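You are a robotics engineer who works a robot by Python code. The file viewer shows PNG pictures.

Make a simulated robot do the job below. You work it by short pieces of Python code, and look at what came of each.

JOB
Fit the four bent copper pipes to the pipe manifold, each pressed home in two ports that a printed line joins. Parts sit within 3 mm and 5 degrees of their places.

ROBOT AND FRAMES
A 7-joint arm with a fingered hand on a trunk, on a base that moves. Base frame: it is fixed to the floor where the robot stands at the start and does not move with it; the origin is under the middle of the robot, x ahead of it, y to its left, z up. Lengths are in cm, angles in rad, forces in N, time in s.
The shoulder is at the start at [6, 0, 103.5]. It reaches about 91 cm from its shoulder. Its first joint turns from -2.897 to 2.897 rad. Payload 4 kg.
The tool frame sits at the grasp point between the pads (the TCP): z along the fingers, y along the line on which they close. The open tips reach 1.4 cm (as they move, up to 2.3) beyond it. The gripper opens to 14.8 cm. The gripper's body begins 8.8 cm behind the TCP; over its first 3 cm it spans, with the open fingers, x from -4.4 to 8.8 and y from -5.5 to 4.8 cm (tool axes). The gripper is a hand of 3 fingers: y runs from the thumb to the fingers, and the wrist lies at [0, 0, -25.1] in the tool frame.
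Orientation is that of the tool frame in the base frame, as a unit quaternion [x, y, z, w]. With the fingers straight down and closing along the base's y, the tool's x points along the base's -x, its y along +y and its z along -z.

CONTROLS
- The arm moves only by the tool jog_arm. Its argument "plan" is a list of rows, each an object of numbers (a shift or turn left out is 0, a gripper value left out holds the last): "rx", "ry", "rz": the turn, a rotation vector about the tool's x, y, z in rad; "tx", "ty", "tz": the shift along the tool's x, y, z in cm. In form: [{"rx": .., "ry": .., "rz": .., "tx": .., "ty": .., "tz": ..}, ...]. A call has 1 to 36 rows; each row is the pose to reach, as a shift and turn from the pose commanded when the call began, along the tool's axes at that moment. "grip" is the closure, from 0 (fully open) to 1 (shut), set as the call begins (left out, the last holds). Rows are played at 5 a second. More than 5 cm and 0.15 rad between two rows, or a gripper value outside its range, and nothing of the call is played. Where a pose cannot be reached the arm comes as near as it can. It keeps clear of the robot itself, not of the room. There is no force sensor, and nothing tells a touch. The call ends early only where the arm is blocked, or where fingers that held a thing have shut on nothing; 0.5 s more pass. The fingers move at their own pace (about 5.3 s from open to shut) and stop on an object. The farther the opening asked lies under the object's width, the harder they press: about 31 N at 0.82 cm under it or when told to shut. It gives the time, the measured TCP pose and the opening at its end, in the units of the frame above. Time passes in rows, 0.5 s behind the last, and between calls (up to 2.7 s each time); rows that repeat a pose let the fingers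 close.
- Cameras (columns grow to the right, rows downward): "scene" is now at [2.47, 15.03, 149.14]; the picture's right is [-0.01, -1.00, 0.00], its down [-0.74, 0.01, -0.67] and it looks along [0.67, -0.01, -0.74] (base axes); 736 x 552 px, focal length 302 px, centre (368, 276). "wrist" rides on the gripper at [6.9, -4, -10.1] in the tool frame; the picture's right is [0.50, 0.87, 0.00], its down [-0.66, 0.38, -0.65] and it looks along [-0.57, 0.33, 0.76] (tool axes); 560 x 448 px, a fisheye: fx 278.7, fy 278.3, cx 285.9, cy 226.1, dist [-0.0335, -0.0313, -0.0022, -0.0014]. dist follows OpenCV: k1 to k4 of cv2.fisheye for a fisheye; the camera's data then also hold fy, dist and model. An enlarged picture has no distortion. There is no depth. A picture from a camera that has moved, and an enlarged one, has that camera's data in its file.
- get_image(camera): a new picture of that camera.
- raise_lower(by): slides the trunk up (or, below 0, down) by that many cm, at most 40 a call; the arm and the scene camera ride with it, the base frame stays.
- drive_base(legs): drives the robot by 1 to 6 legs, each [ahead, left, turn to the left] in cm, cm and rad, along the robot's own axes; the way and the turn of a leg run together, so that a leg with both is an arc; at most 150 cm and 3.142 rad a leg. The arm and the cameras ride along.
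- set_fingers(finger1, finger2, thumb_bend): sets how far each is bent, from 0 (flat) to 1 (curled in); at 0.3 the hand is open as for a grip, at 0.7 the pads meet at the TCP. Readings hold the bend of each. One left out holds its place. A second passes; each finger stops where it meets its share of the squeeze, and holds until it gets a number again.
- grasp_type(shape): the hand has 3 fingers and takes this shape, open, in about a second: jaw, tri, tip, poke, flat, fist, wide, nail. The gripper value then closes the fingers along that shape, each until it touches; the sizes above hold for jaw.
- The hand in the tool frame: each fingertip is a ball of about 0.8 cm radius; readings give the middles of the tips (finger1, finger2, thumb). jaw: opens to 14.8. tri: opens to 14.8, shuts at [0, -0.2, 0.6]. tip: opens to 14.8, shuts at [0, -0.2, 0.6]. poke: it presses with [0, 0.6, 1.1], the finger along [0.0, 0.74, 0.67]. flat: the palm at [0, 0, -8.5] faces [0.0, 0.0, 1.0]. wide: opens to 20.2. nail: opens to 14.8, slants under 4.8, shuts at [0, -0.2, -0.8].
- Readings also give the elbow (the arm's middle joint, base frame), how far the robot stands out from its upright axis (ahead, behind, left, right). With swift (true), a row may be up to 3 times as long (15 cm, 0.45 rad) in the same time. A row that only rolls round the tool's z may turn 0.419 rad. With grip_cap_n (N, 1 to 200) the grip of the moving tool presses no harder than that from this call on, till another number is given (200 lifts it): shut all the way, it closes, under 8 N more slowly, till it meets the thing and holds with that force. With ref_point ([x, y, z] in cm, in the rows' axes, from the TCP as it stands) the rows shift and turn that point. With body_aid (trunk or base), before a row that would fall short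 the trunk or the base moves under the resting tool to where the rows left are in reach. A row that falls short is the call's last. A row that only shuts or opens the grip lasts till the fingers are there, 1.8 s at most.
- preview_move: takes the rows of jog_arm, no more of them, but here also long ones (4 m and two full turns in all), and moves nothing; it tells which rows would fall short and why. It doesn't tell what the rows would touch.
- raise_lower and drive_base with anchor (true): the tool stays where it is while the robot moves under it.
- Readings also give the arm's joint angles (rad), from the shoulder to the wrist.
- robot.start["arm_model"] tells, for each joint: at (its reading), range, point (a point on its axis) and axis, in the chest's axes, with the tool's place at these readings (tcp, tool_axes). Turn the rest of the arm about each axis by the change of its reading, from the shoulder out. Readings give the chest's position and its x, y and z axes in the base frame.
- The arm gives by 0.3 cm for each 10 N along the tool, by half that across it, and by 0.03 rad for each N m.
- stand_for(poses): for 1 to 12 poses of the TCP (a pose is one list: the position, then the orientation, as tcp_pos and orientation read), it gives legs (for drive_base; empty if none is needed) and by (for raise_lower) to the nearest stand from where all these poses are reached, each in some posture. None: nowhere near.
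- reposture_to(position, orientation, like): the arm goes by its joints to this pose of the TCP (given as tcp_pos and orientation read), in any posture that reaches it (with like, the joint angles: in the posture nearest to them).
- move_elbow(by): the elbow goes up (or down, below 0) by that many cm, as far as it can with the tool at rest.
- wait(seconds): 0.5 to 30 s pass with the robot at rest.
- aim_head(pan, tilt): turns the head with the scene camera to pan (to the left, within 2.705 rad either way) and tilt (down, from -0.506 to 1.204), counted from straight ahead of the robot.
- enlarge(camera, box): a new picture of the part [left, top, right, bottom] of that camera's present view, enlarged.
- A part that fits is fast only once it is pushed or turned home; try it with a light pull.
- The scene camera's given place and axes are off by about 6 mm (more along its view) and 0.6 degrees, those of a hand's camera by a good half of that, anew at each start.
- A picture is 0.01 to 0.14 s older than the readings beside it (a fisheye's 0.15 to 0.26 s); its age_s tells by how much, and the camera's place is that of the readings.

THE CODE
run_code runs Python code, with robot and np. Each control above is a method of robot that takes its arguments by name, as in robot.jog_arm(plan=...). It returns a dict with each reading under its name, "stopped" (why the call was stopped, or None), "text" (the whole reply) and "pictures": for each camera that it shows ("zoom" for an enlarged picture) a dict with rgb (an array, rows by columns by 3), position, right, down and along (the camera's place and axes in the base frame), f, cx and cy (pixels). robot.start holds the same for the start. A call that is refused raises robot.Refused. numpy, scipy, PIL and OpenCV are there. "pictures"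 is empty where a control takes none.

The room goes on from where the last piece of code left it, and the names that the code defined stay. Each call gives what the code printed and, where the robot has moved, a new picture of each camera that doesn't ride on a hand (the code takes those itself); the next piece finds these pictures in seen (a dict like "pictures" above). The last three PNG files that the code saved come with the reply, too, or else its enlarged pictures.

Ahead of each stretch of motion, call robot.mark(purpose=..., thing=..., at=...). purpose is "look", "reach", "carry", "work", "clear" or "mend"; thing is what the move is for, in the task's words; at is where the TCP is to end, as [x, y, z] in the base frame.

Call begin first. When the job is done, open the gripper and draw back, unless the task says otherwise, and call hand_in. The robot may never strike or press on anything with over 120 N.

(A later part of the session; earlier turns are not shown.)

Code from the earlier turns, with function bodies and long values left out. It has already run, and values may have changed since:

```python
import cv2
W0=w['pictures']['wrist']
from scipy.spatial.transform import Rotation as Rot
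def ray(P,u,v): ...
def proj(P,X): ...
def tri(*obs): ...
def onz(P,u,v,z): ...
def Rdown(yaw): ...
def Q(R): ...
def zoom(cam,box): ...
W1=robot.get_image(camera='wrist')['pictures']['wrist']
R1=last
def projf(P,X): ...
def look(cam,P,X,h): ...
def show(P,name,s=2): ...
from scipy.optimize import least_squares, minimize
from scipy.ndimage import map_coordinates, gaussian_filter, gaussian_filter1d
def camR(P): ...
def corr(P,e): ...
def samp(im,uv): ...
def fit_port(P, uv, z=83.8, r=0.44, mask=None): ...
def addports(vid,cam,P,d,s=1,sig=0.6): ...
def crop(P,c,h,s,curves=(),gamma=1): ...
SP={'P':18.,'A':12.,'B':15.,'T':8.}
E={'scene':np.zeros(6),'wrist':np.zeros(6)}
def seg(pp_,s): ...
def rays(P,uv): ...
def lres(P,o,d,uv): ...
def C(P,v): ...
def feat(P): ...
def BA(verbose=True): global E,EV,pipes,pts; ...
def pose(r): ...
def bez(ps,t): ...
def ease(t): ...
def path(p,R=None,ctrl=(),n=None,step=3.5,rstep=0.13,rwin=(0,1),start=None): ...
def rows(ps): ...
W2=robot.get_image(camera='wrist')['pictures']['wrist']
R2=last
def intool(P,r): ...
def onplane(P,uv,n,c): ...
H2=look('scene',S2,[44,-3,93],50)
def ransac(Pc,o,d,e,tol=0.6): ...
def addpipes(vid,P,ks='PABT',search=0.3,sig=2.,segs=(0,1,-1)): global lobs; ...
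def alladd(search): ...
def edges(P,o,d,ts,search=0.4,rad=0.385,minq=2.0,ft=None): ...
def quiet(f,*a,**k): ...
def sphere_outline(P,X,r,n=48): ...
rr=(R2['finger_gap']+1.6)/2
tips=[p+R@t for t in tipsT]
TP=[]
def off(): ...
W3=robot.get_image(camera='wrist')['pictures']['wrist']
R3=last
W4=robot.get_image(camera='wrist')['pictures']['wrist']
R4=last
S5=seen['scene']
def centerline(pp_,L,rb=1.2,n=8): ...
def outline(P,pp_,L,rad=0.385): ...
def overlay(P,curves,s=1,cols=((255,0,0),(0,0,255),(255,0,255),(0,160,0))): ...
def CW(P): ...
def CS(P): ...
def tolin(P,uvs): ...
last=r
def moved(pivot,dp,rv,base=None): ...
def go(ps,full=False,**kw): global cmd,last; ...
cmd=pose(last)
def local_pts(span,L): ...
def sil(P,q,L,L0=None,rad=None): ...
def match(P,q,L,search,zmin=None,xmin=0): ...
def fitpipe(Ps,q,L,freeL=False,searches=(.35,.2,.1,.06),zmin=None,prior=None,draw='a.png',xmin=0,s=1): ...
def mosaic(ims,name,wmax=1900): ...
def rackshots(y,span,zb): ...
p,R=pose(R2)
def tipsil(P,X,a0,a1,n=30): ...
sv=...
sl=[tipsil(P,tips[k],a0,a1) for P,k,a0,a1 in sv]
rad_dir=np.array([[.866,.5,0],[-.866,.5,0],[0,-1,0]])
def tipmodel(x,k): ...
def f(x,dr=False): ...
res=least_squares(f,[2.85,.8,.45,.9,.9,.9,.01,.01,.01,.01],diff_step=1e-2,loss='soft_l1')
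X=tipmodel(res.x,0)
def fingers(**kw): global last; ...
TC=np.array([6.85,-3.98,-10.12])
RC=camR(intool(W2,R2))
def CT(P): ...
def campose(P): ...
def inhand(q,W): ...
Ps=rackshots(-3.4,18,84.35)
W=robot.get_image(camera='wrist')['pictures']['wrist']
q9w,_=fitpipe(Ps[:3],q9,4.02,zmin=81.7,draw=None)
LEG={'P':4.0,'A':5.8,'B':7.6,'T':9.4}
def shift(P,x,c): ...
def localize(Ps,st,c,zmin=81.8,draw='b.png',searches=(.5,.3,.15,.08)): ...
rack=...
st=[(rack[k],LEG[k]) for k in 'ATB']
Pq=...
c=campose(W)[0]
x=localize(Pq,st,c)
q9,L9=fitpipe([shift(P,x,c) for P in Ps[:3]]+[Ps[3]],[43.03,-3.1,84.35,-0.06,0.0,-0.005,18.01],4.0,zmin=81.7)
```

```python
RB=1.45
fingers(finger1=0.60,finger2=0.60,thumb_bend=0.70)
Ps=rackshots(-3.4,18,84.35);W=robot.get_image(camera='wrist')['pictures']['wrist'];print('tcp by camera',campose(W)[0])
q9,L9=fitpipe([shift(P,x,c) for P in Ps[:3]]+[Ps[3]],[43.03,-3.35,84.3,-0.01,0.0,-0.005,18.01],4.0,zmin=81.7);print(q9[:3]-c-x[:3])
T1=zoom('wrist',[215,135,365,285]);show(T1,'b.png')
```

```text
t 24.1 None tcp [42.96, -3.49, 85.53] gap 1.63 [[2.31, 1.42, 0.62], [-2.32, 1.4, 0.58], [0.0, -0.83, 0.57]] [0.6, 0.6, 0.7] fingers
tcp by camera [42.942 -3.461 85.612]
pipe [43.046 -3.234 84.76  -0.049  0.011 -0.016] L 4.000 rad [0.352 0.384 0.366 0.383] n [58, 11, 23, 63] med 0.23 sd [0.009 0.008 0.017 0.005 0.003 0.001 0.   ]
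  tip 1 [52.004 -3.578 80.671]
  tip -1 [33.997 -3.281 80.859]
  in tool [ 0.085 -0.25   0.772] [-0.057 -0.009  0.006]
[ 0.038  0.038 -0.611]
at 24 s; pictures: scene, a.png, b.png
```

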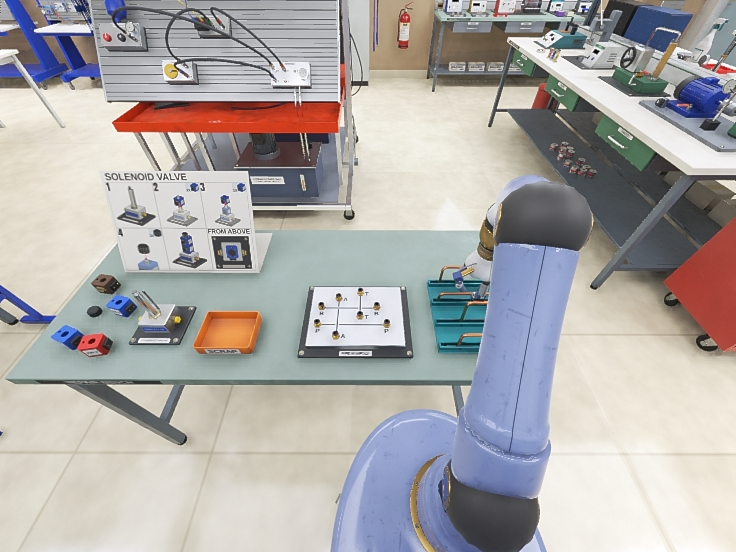

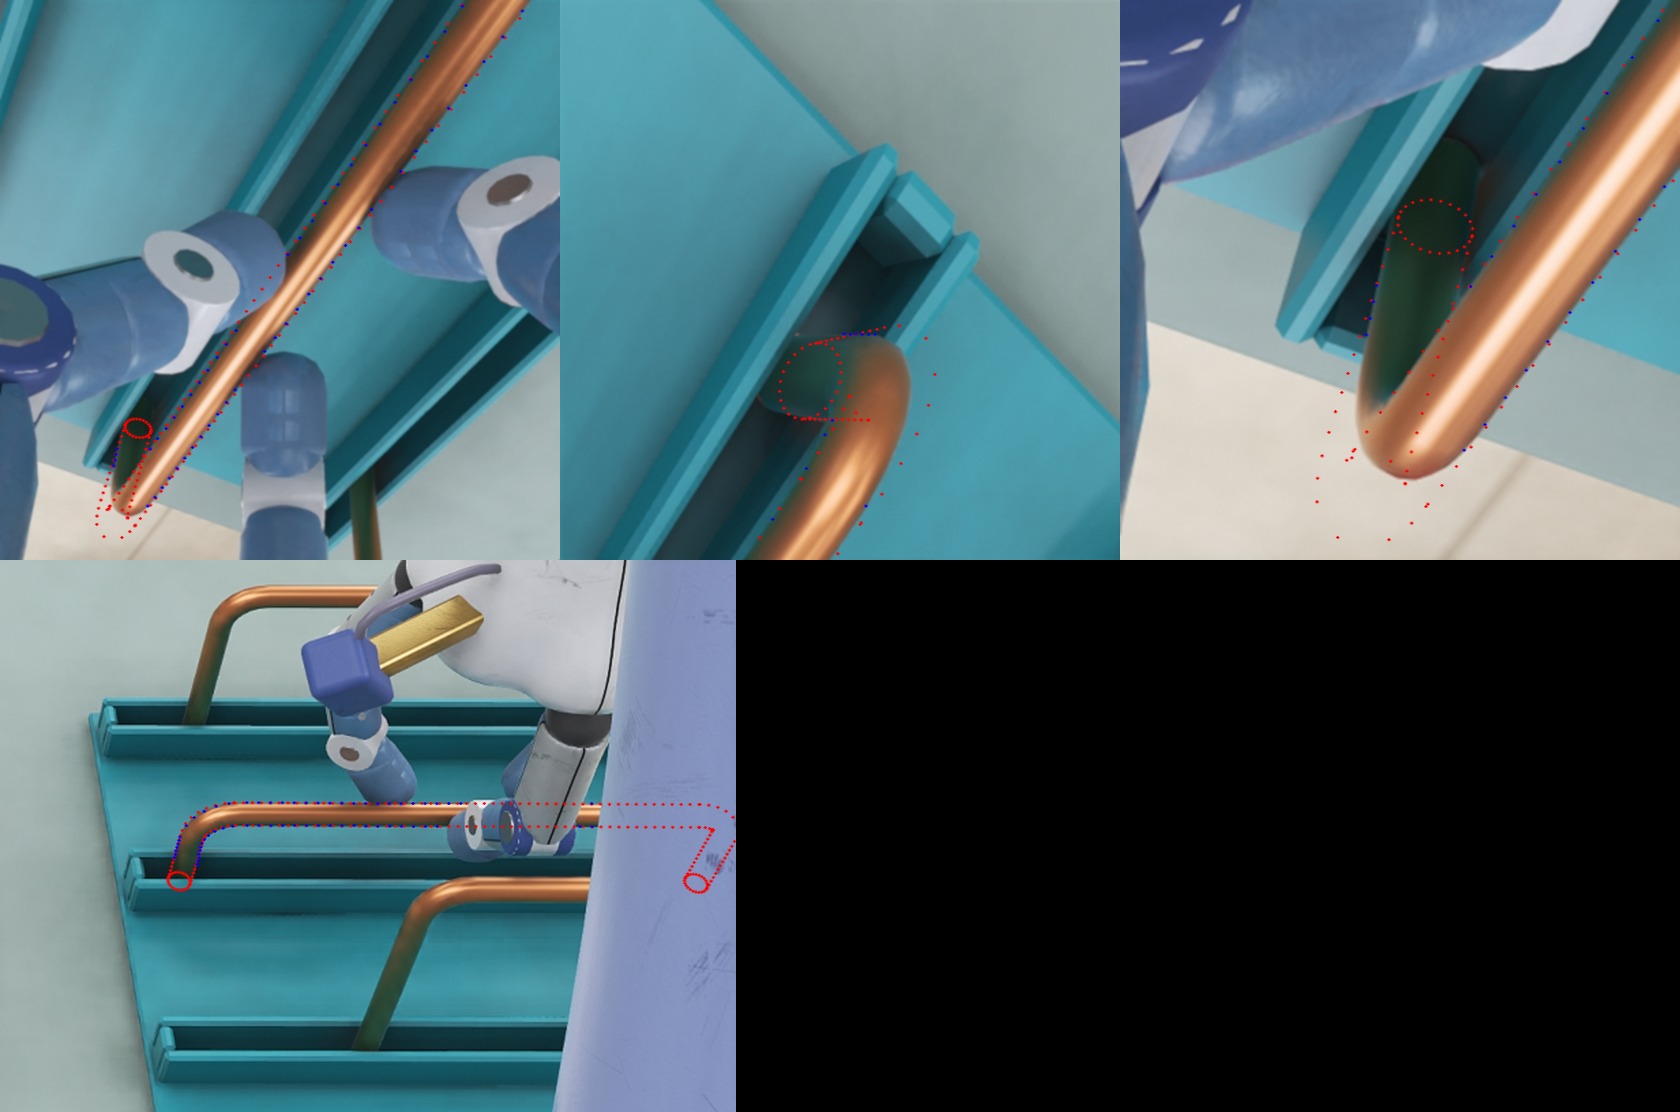

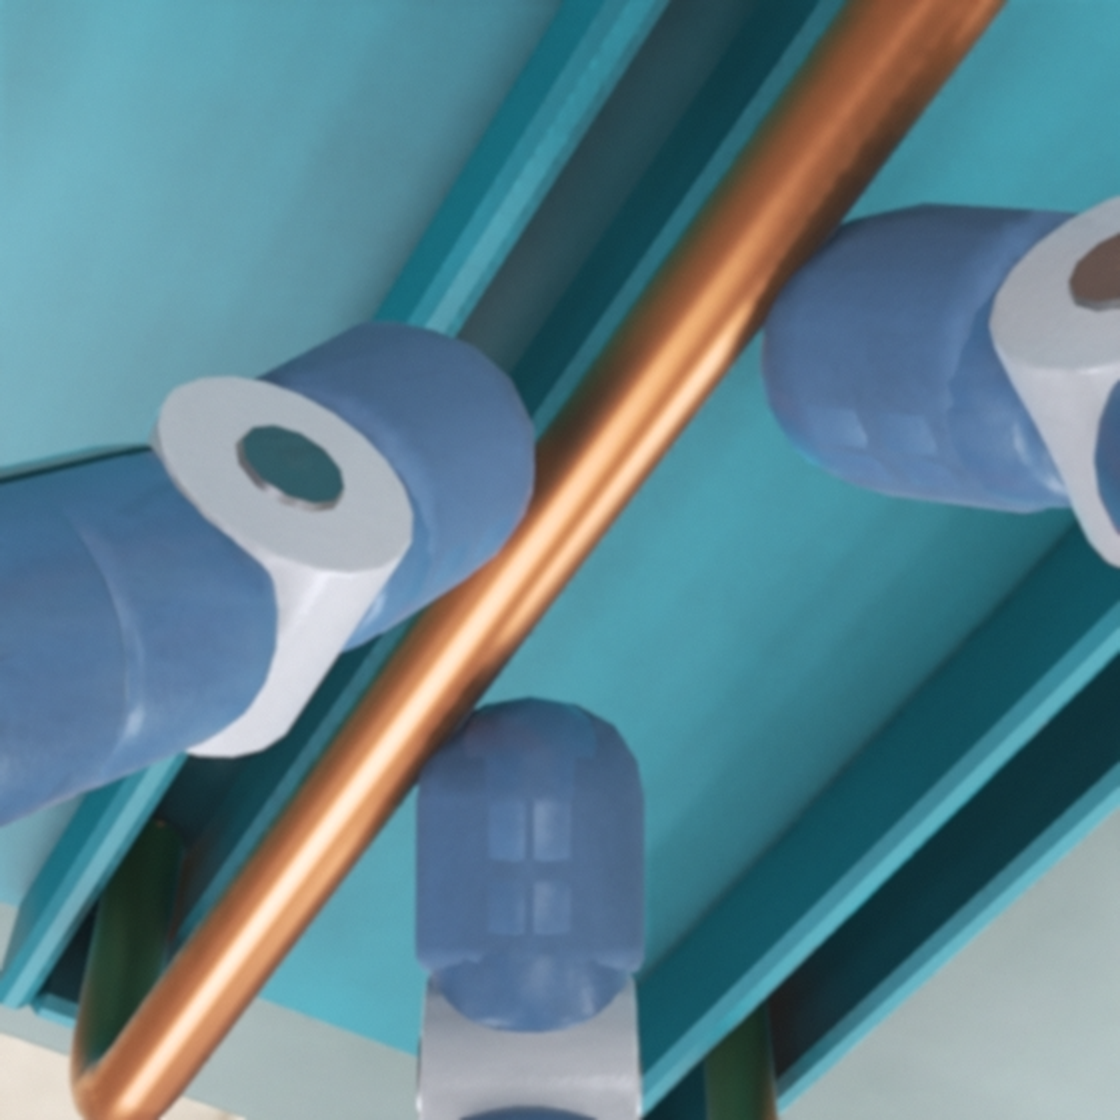

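```python
Pq=[CW(zoom('wrist',[60,30,230,200])),CW(zoom('wrist',[20,130,190,300])),CW(zoom('wrist',[380,70,530,260])),CW(zoom('wrist',[280,230,400,350]))]
c=campose(W)[0];x=localize(Pq,st,c);print(c+x[:3])
q9,L9=fitpipe([shift(P,x,c) for P in Ps[:3]]+[Ps[3]],[43.03,-3.6,84.3,0.05,0.0,-0.01,18.01],4.0,zmin=81.7);print(q9[:3]-c-x[:3])
```

```text
cam shift [ 0.092  0.093 -0.099] [-0.947 -0.157 -0.372] med 0.3384047453821928
[43.034 -3.368 85.514]
pipe [42.996 -3.541 84.367  0.034 -0.006 -0.006] L 4.000 rad [0.37  0.399 0.386 0.385] n [71, 18, 32, 63] med 0.23 sd [0.008 0.008 0.016 0.005 0.002 0.001 0.   ]
  tip 1 [52.026 -3.457 80.424]
  tip -1 [34.016 -3.353 80.313]
  in tool [0.038 0.06  1.163] [ 0.026  0.008 -0.004]
[-0.038 -0.173 -1.147]
at 24 s; pictures: b.png, a.png
```

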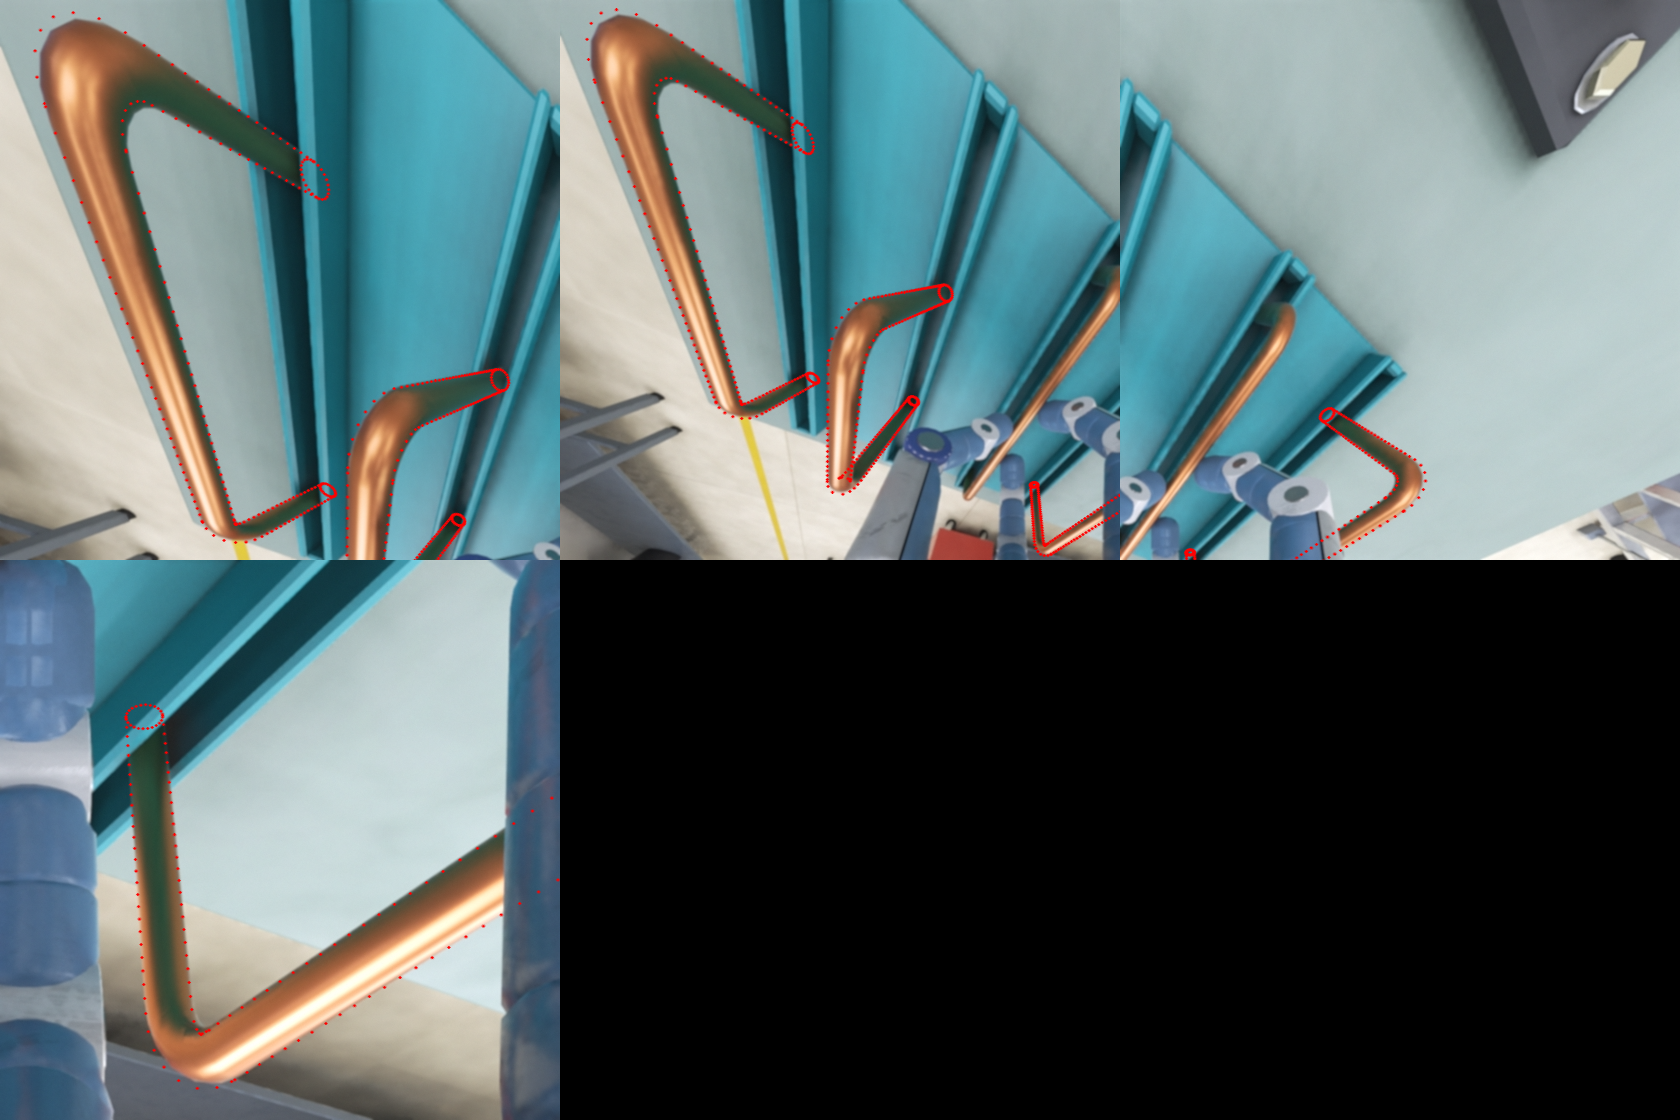

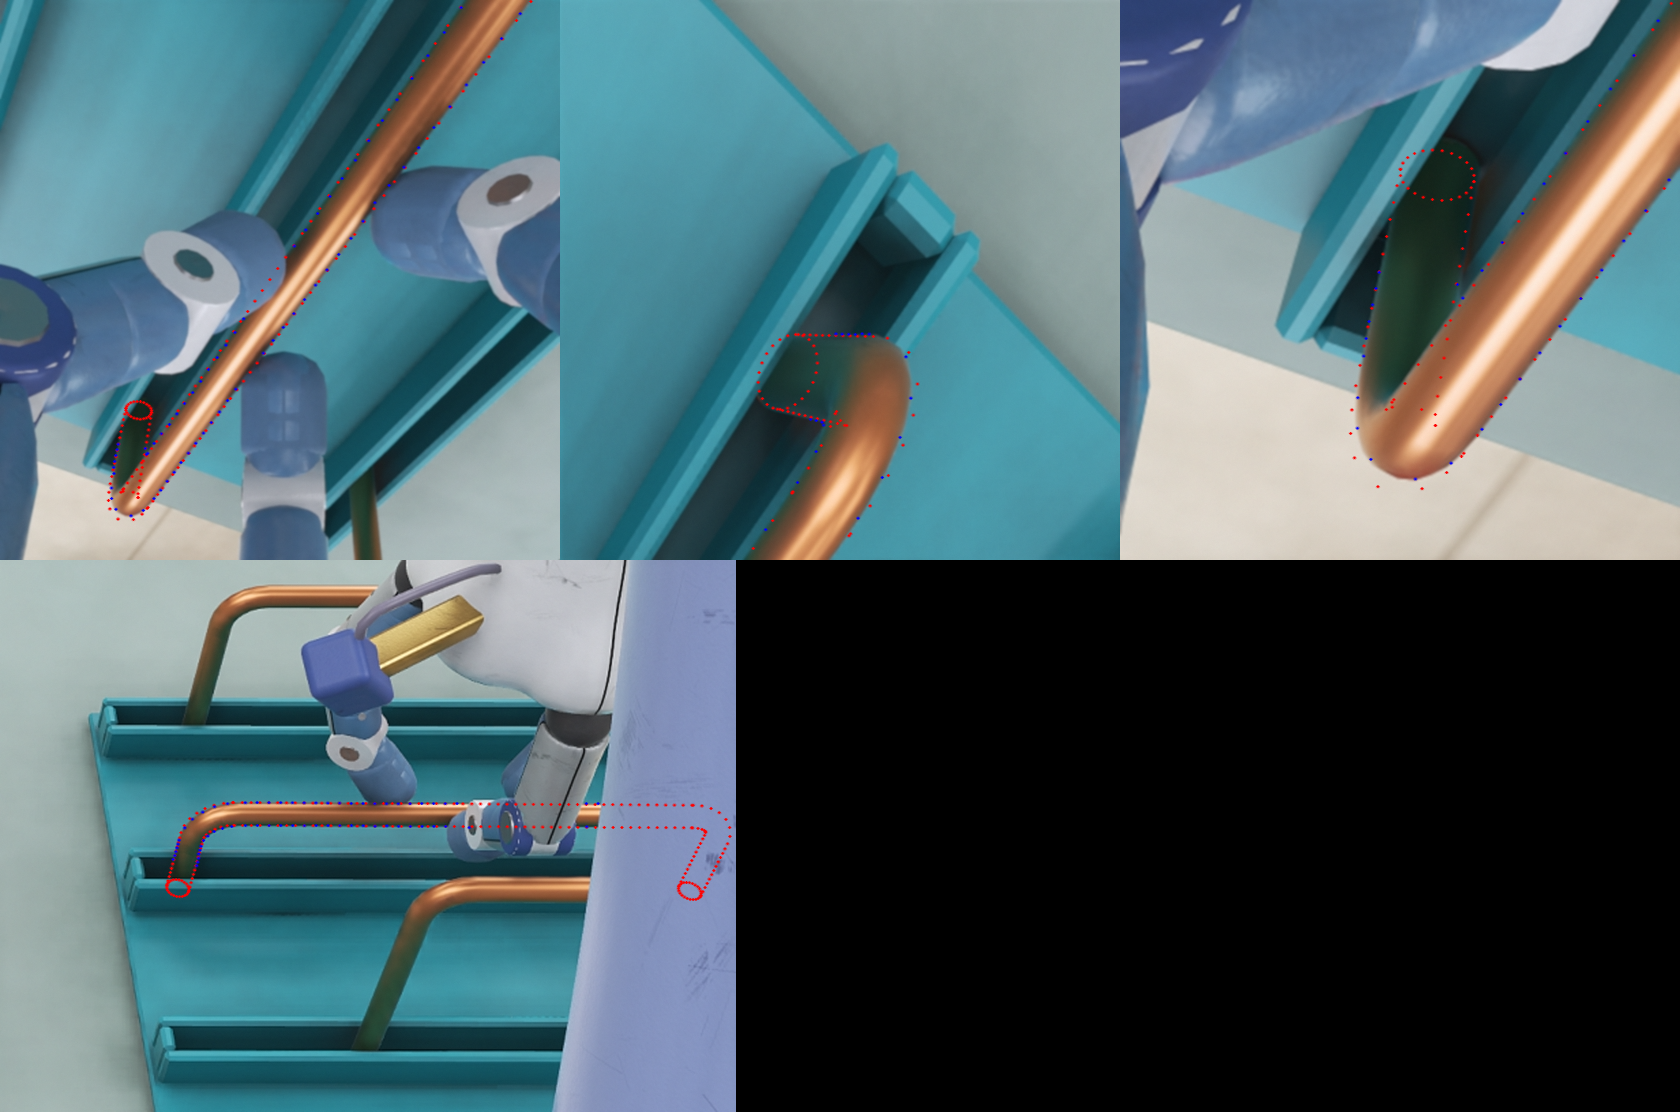

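```python
fingers(thumb_bend=0.712)
T2=zoom('wrist',[190,110,380,300])
robot.mark(purpose='carry',thing='longest bent copper pipe (line P)',at=[76.1,5.5,88.5])
def ease(t):return 3*t*t-2*t**3+0.3*t*(1-t)**2
r=go(path(cmd[0]+[0,0,0.9],n=3))
T3=zoom('wrist',[190,110,380,300])
mosaic([Ps[0]['rgb'],T2['rgb'],T3['rgb']],'a.png')
```

```text
t 25.1 None tcp [42.95, -3.48, 85.59] gap 1.53 [[2.2, 1.16, 0.67], [-2.3, 1.17, 0.63], [0.0, -0.83, 0.57]] [0.6, 0.6, 0.7] fingers
t 26.2 tcp [42.84 -3.34 86.52] err [-0.18 -0.01  0.17] rot err [ 0.005  0.002 -0.004] gap 1.53 [[2.33, 1.42, 0.63], [-2.25, 1.38, 0.57], [0.03, -0.59, 0.46]] [0.6, 0.6, 0.71]
at 26 s; pictures: scene, a.png
```

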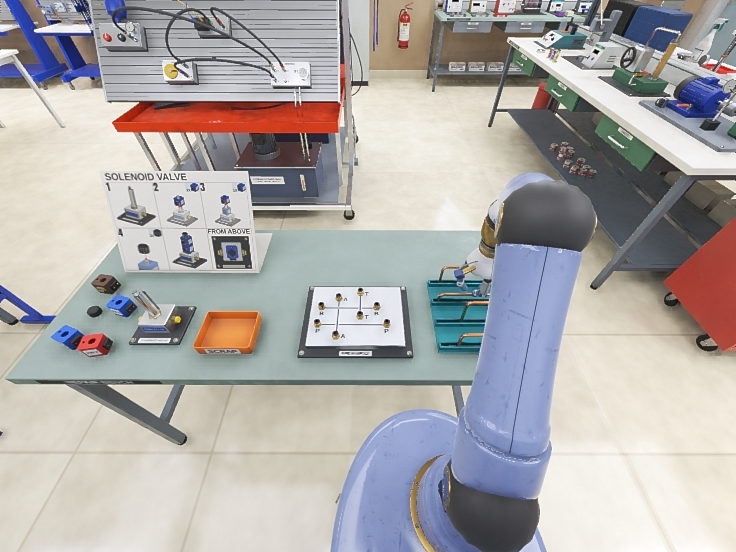

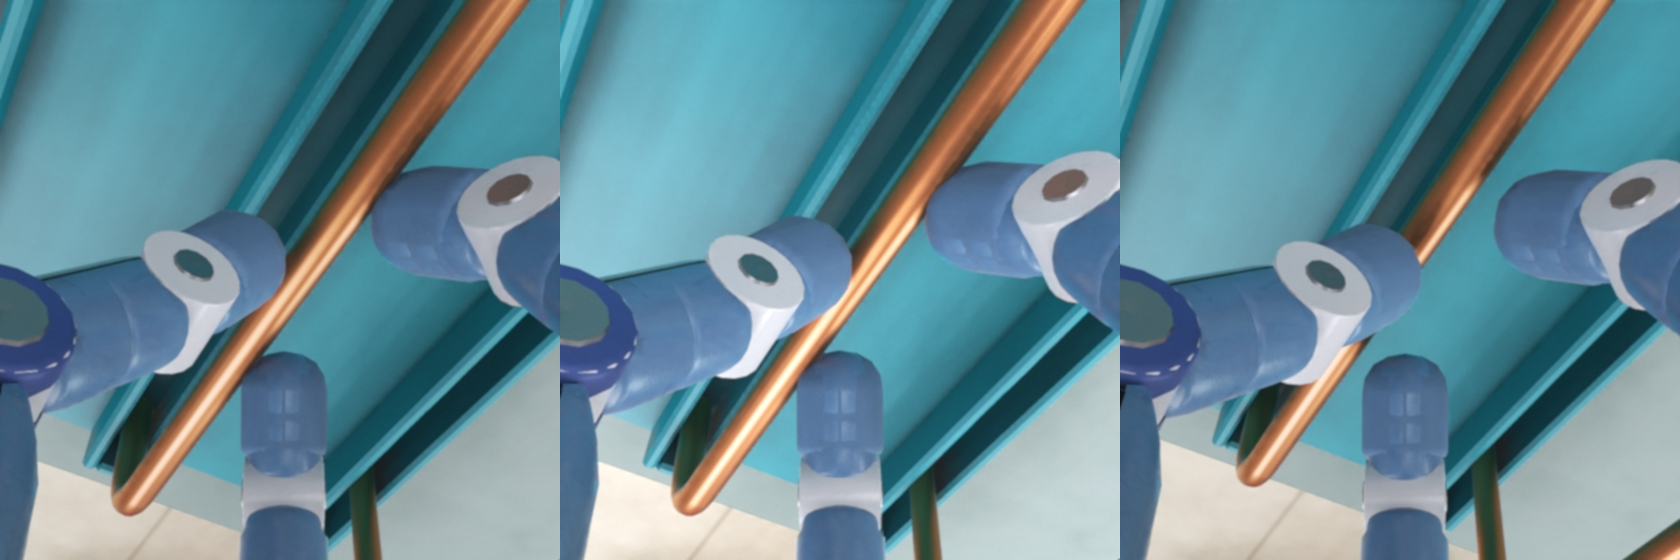

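```python
robot.mark(purpose='mend',thing='longest bent copper pipe (line P)',at=[43.0,-3.4,85.15])
fingers(thumb_bend=0.645)
ps=path(np.array([43.02,-3.38,85.14]),n=4)
r=go(ps+ps[-1:],grip_cap_n=10)
def rackstate(k,q0,others):
    global Ps,Pq,W,c,x
    Ps=rackshots(q0[1],SP[k],q0[2]);W=robot.get_image(camera='wrist')['pictures']['wrist']
    Pq=[CW(zoom('wrist',[60,30,230,200])),CW(zoom('wrist',[20,130,190,300])),CW(zoom('wrist',[380,70,530,260])),CW(zoom('wrist',[280,230,400,350]))]
    c=campose(W)[0];x=localize(Pq,[(rack[j],LEG[j]) for j in others],c,draw=None);print('tcp by cam',c,'located',c+x[:3])
    q,_=fitpipe([shift(P,x,c) for P in Ps[:3]]+[Ps[3]],q0,LEG[k],zmin=81.7);print('pipe - tcp',q[:3]-c-x[:3]);return q
q9=rackstate('P',[43.0,-3.45,84.3,0.01,0,-.006,18.01],'ATB')
```

```text
t 27.1 None tcp [42.83, -3.35, 86.51] gap 2.48 [[2.33, 1.42, 0.63], [-2.32, 1.29, 0.7], [-0.02, -1.9, 0.68]] [0.6, 0.6, 0.64] fingers
t 28.2 tcp [42.92 -3.38 85.15] err [-0.1   0.    0.01] rot err [ 0.005  0.002 -0.004] gap 2.49 [[2.33, 1.42, 0.63], [-2.32, 1.29, 0.7], [-0.02, -1.9, 0.68]] [0.6, 0.6, 0.64]
cam shift [-0.005  0.02  -0.025] [ 0.173 -0.589  0.085] med 0.3043844964574906
tcp by cam [42.953 -3.419 85.265] located [42.948 -3.399 85.24 ]
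pipe [43.002 -3.371 84.273  0.018 -0.003 -0.003] L 4.000 rad [0.373 0.396 0.387 0.38 ] n [72, 18, 30, 70] med 0.18 sd [0.009 0.006 0.013 0.006 0.002 0.001 0.   ]
  tip 1 [52.021 -3.326 80.303]
  tip -1 [34.011 -3.27  80.243]
  in tool [ 0.084 -0.002  0.877] [ 0.01   0.005 -0.007]
pipe - tcp [ 0.054  0.027 -0.967]
at 28 s; pictures: scene, a.png
```

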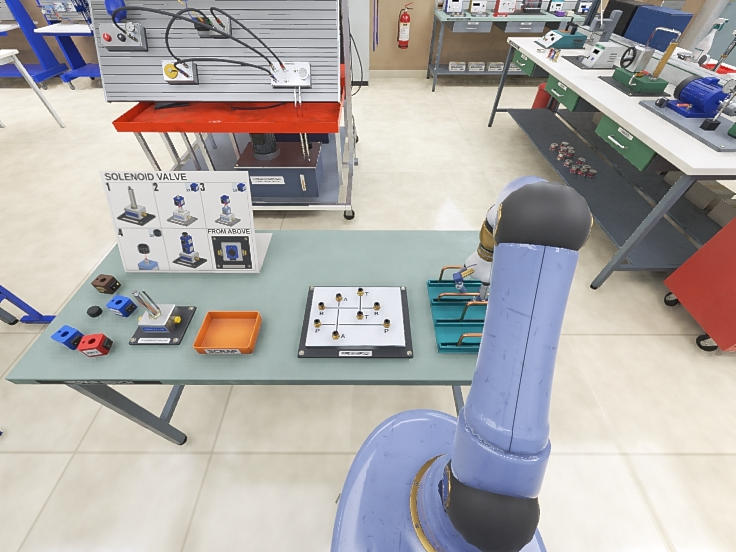

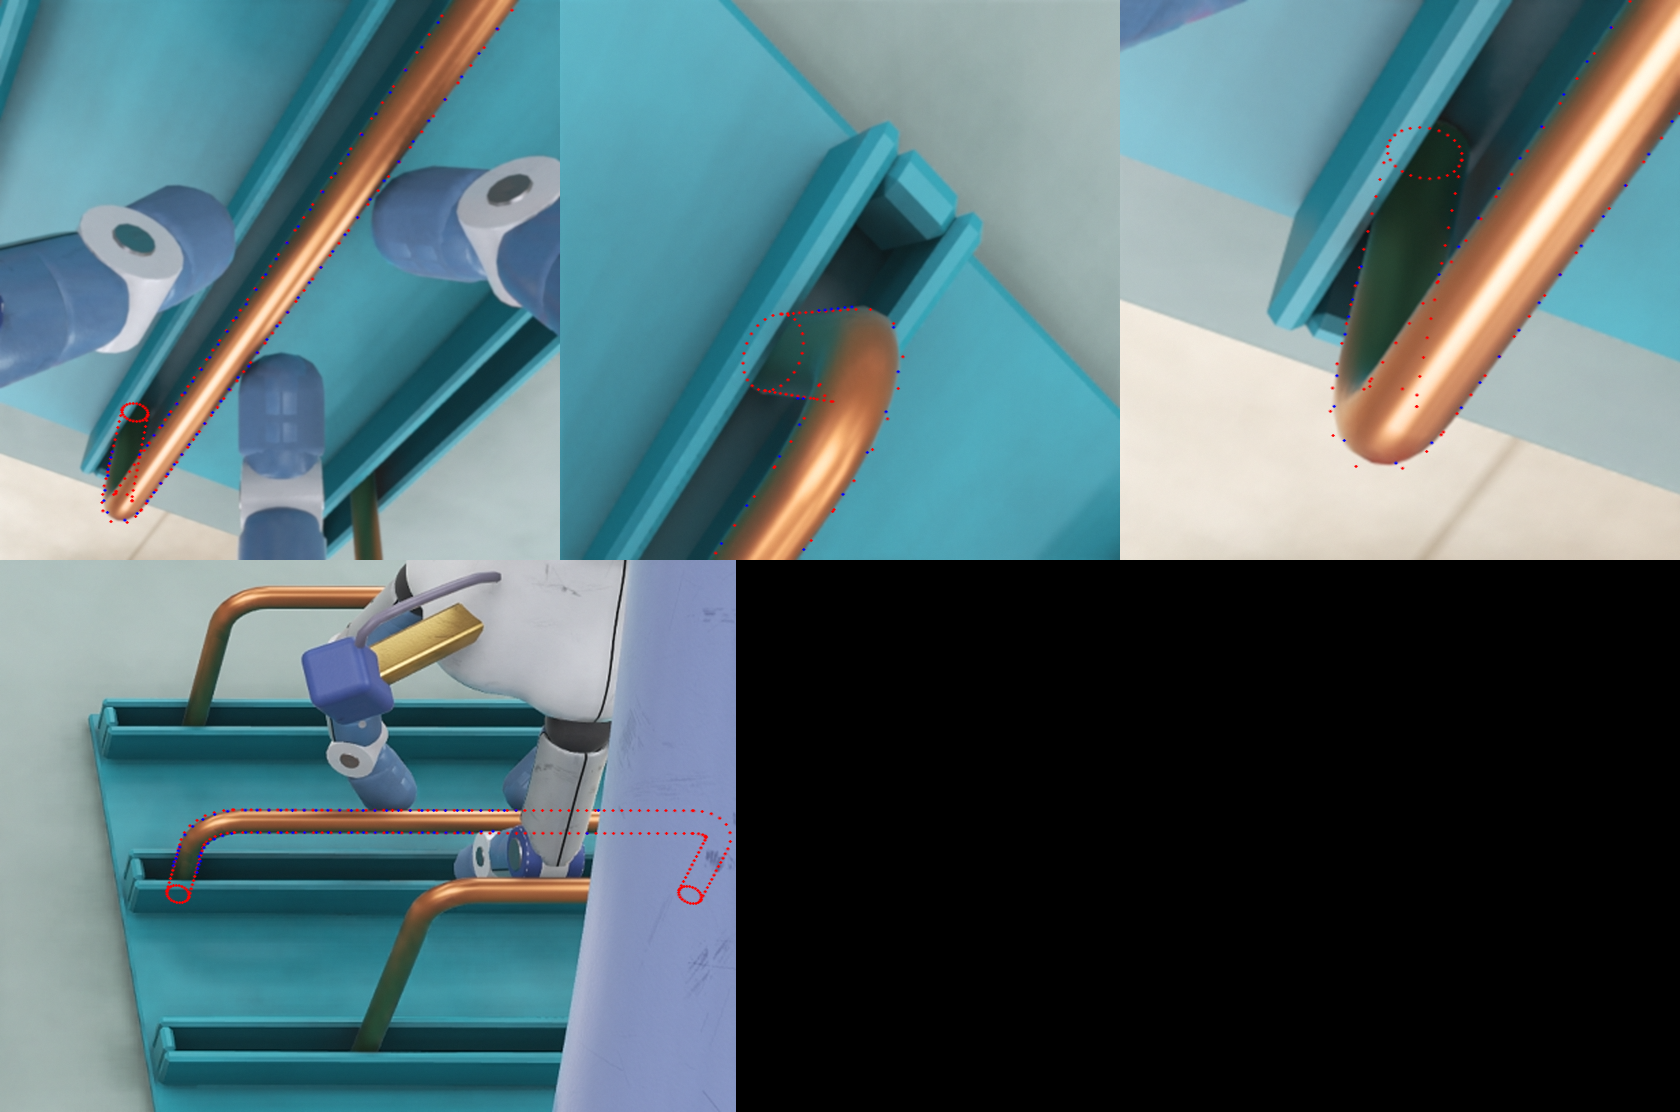

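```python
r=go([(cmd[0]+[0.03,0,-0.1],cmd[1])])
fingers(finger1=0.615,finger2=0.615,thumb_bend=0.705)
T2=zoom('wrist',[190,110,380,300])
q9=rackstate('P',[43.0,-3.4,84.3,0.01,0,-.006,18.01],'ATB')
```

```text
t 28.6 tcp [43.12 -3.47 85.15] err [ 0.07 -0.09  0.11] rot err [ 0.005  0.002 -0.004] gap 2.49 [[2.33, 1.42, 0.63], [-2.32, 1.29, 0.7], [-0.02, -1.9, 0.68]] [0.6, 0.6, 0.64]
t 29.9 None tcp [43.11, -3.47, 85.14] gap 1.52 [[2.13, 1.35, 0.64], [-2.09, 1.22, 0.59], [-0.02, -0.83, 0.55]] [0.61, 0.61, 0.7] fingers
cam shift [ 0.011  0.04  -0.053] [-1.631 -0.449 -1.785] med 0.3094203481771372
tcp by cam [43.041 -3.415 85.118] located [43.052 -3.376 85.065]
pipe [43.009 -3.498 84.417  0.033 -0.004 -0.003] L 4.000 rad [0.368 0.397 0.385 0.385] n [71, 17, 32, 64] med 0.26 sd [0.008 0.009 0.018 0.006 0.002 0.001 0.   ]
  tip 1 [52.03  -3.39  80.453]
  tip -1 [34.02  -3.341 80.386]
  in tool [-0.099  0.035  0.723] [ 0.025  0.006 -0.007]
pipe - tcp [-0.043 -0.122 -0.648]
at 30 s; pictures: scene, a.png
```

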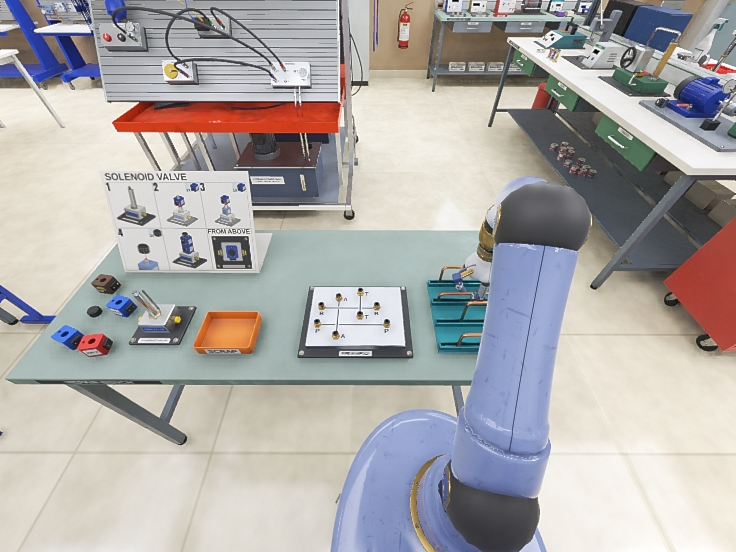

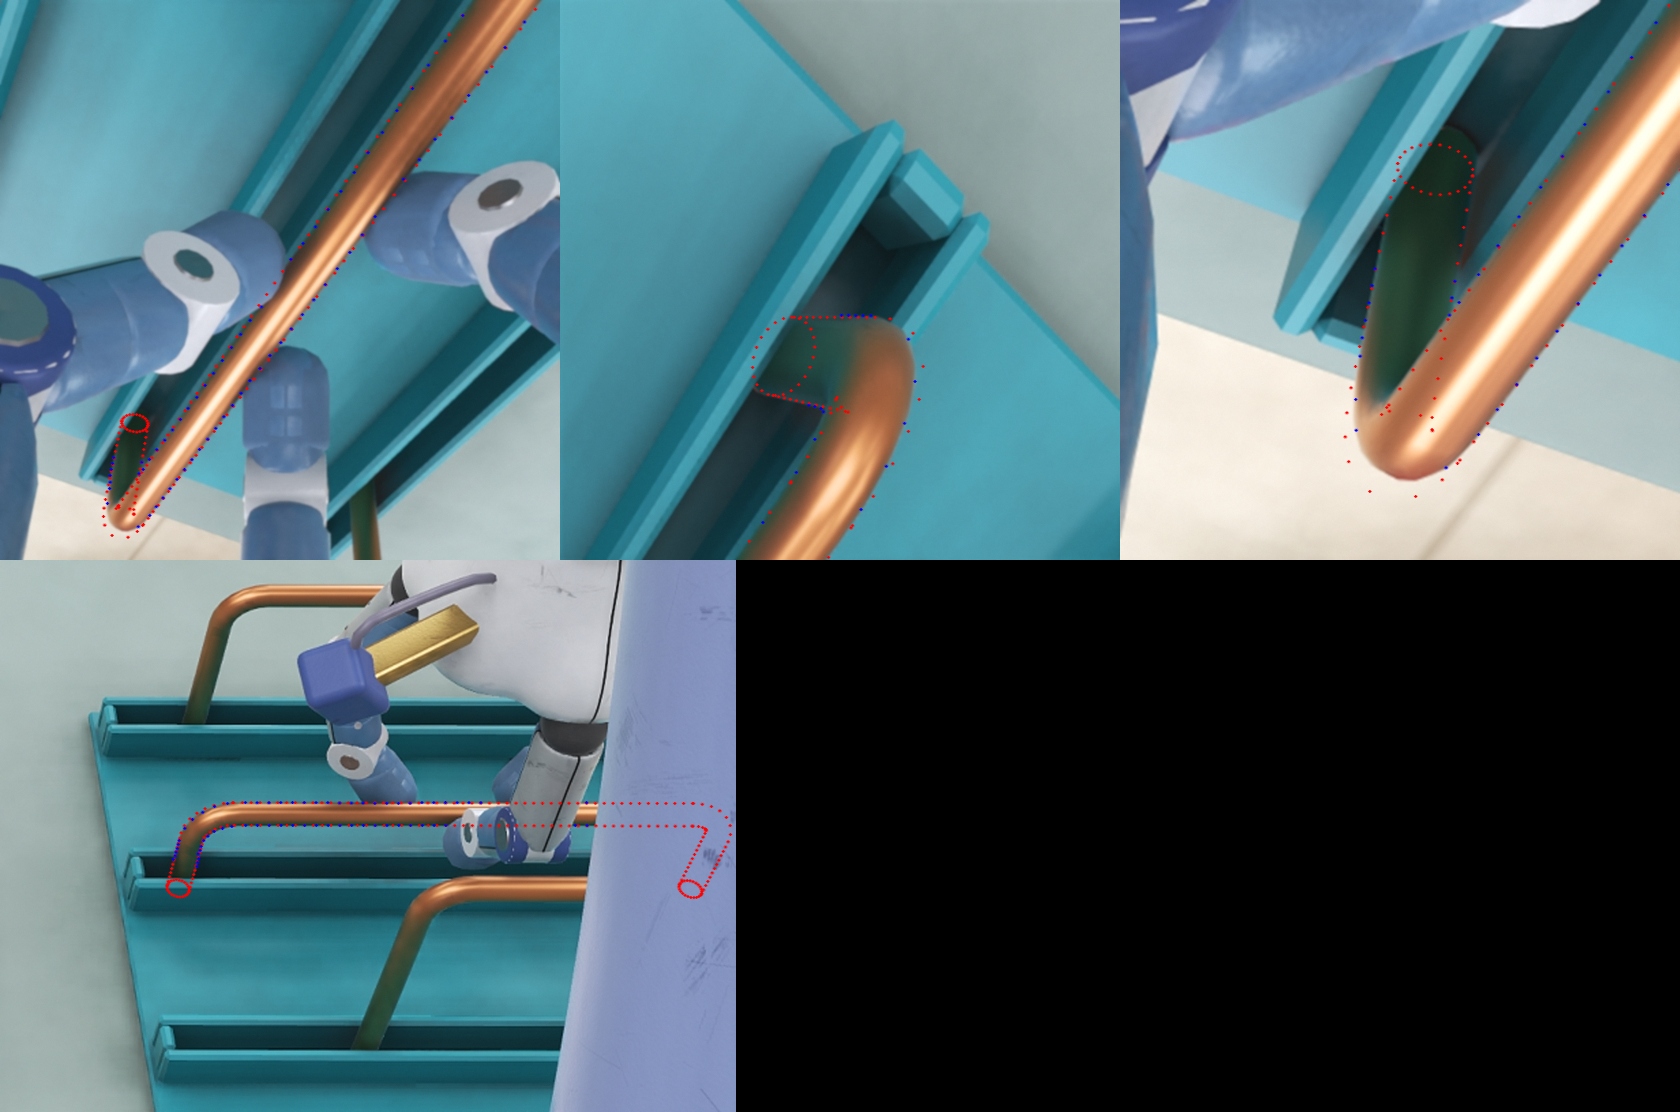

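```python
robot.mark(purpose='carry',thing='longest bent copper pipe (line P)',at=[76.1,5.5,88.5])
r=go(path(cmd[0]+[0,0,0.9],n=3))
T3=zoom('wrist',[190,110,380,300])
mosaic([T2['rgb'],T3['rgb']],'a.png')
```

```text
t 30.8 tcp [43.01 -3.29 85.97] err [-0.04  0.09  0.03] rot err [ 0.005  0.002 -0.004] gap 1.43 [[2.08, 1.21, 0.69], [-2.24, 1.23, 0.72], [0.07, -0.84, 0.71]] [0.61, 0.61, 0.7]
at 31 s; pictures: scene, a.png
```

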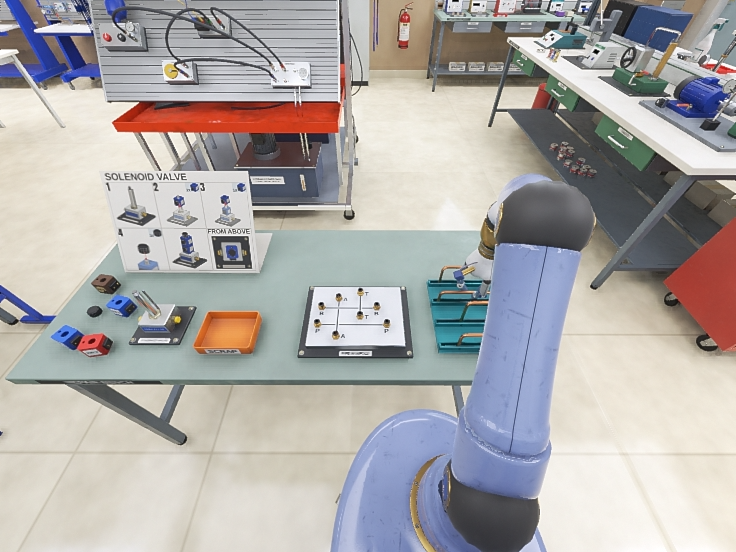

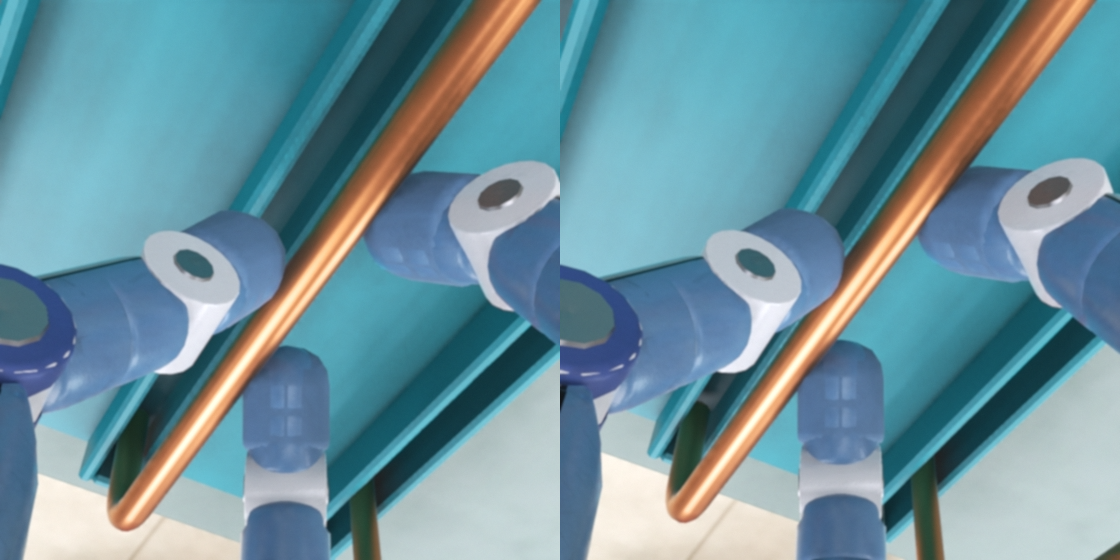

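```python
tgt=np.array([76.15,5.43,90.1])
Rt=Rot.from_rotvec([-0.02,0,0]).as_matrix()@cmd[1]
ps=path(tgt,Rt,ctrl=[[43,-3.4,95],[47,-3.4,93],[68,-3.4,93],[76.15,5.43,94.5]],n=22,rwin=(0.3,0.9))
print(np.array([p for p,R in ps]))
print(robot.preview_move(plan=rows(ps))['text'])
r=go(ps+ps[-1:])
W=robot.get_image(camera='wrist')['pictures']['wrist'];show(W,'a.png')
H=look('scene',S5,[76,4,86],61);show(H,'b.png',2)
```

```text
[[43.059 -3.382 86.697]
 [43.124 -3.384 87.698]
 [43.316 -3.385 88.805]
 [43.729 -3.382 89.894]
 [44.468 -3.366 90.87 ]
 [45.636 -3.321 91.675]
 [47.307 -3.222 92.289]
 [49.508 -3.04  92.721]
 [52.204 -2.739 93.   ]
 [55.297 -2.289 93.162]
 [58.633 -1.671 93.241]
 [62.025 -0.887 93.257]
 [65.278  0.039 93.219]
 [68.218  1.055 93.121]
 [70.713  2.092 92.948]
 [72.693  3.071 92.688]
 [74.147  3.917 92.335]
 [75.123  4.576 91.901]
 [75.706  5.027 91.415]
 [76.002  5.286 90.928]
 [76.119  5.398 90.503]
 [76.148  5.428 90.208]
 [76.15   5.43  90.1  ]]
every row is in reach
fingertips at the last pose, as now bent (base frame): [[78.2, 4.2, 89.5], [73.9, 4.2, 89.5], [76.1, 6.3, 89.4]]
t 35.7 tcp [76.16  5.38 90.14] err [ 0.01 -0.05  0.04] rot err [-0.005 -0.002  0.002] gap 1.42 [[2.11, 1.1, 0.68], [-2.24, 1.23, 0.72], [0.07, -0.84, 0.71]] [0.61, 0.61, 0.7]
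at 36 s; pictures: scene, a.png, b.png
```

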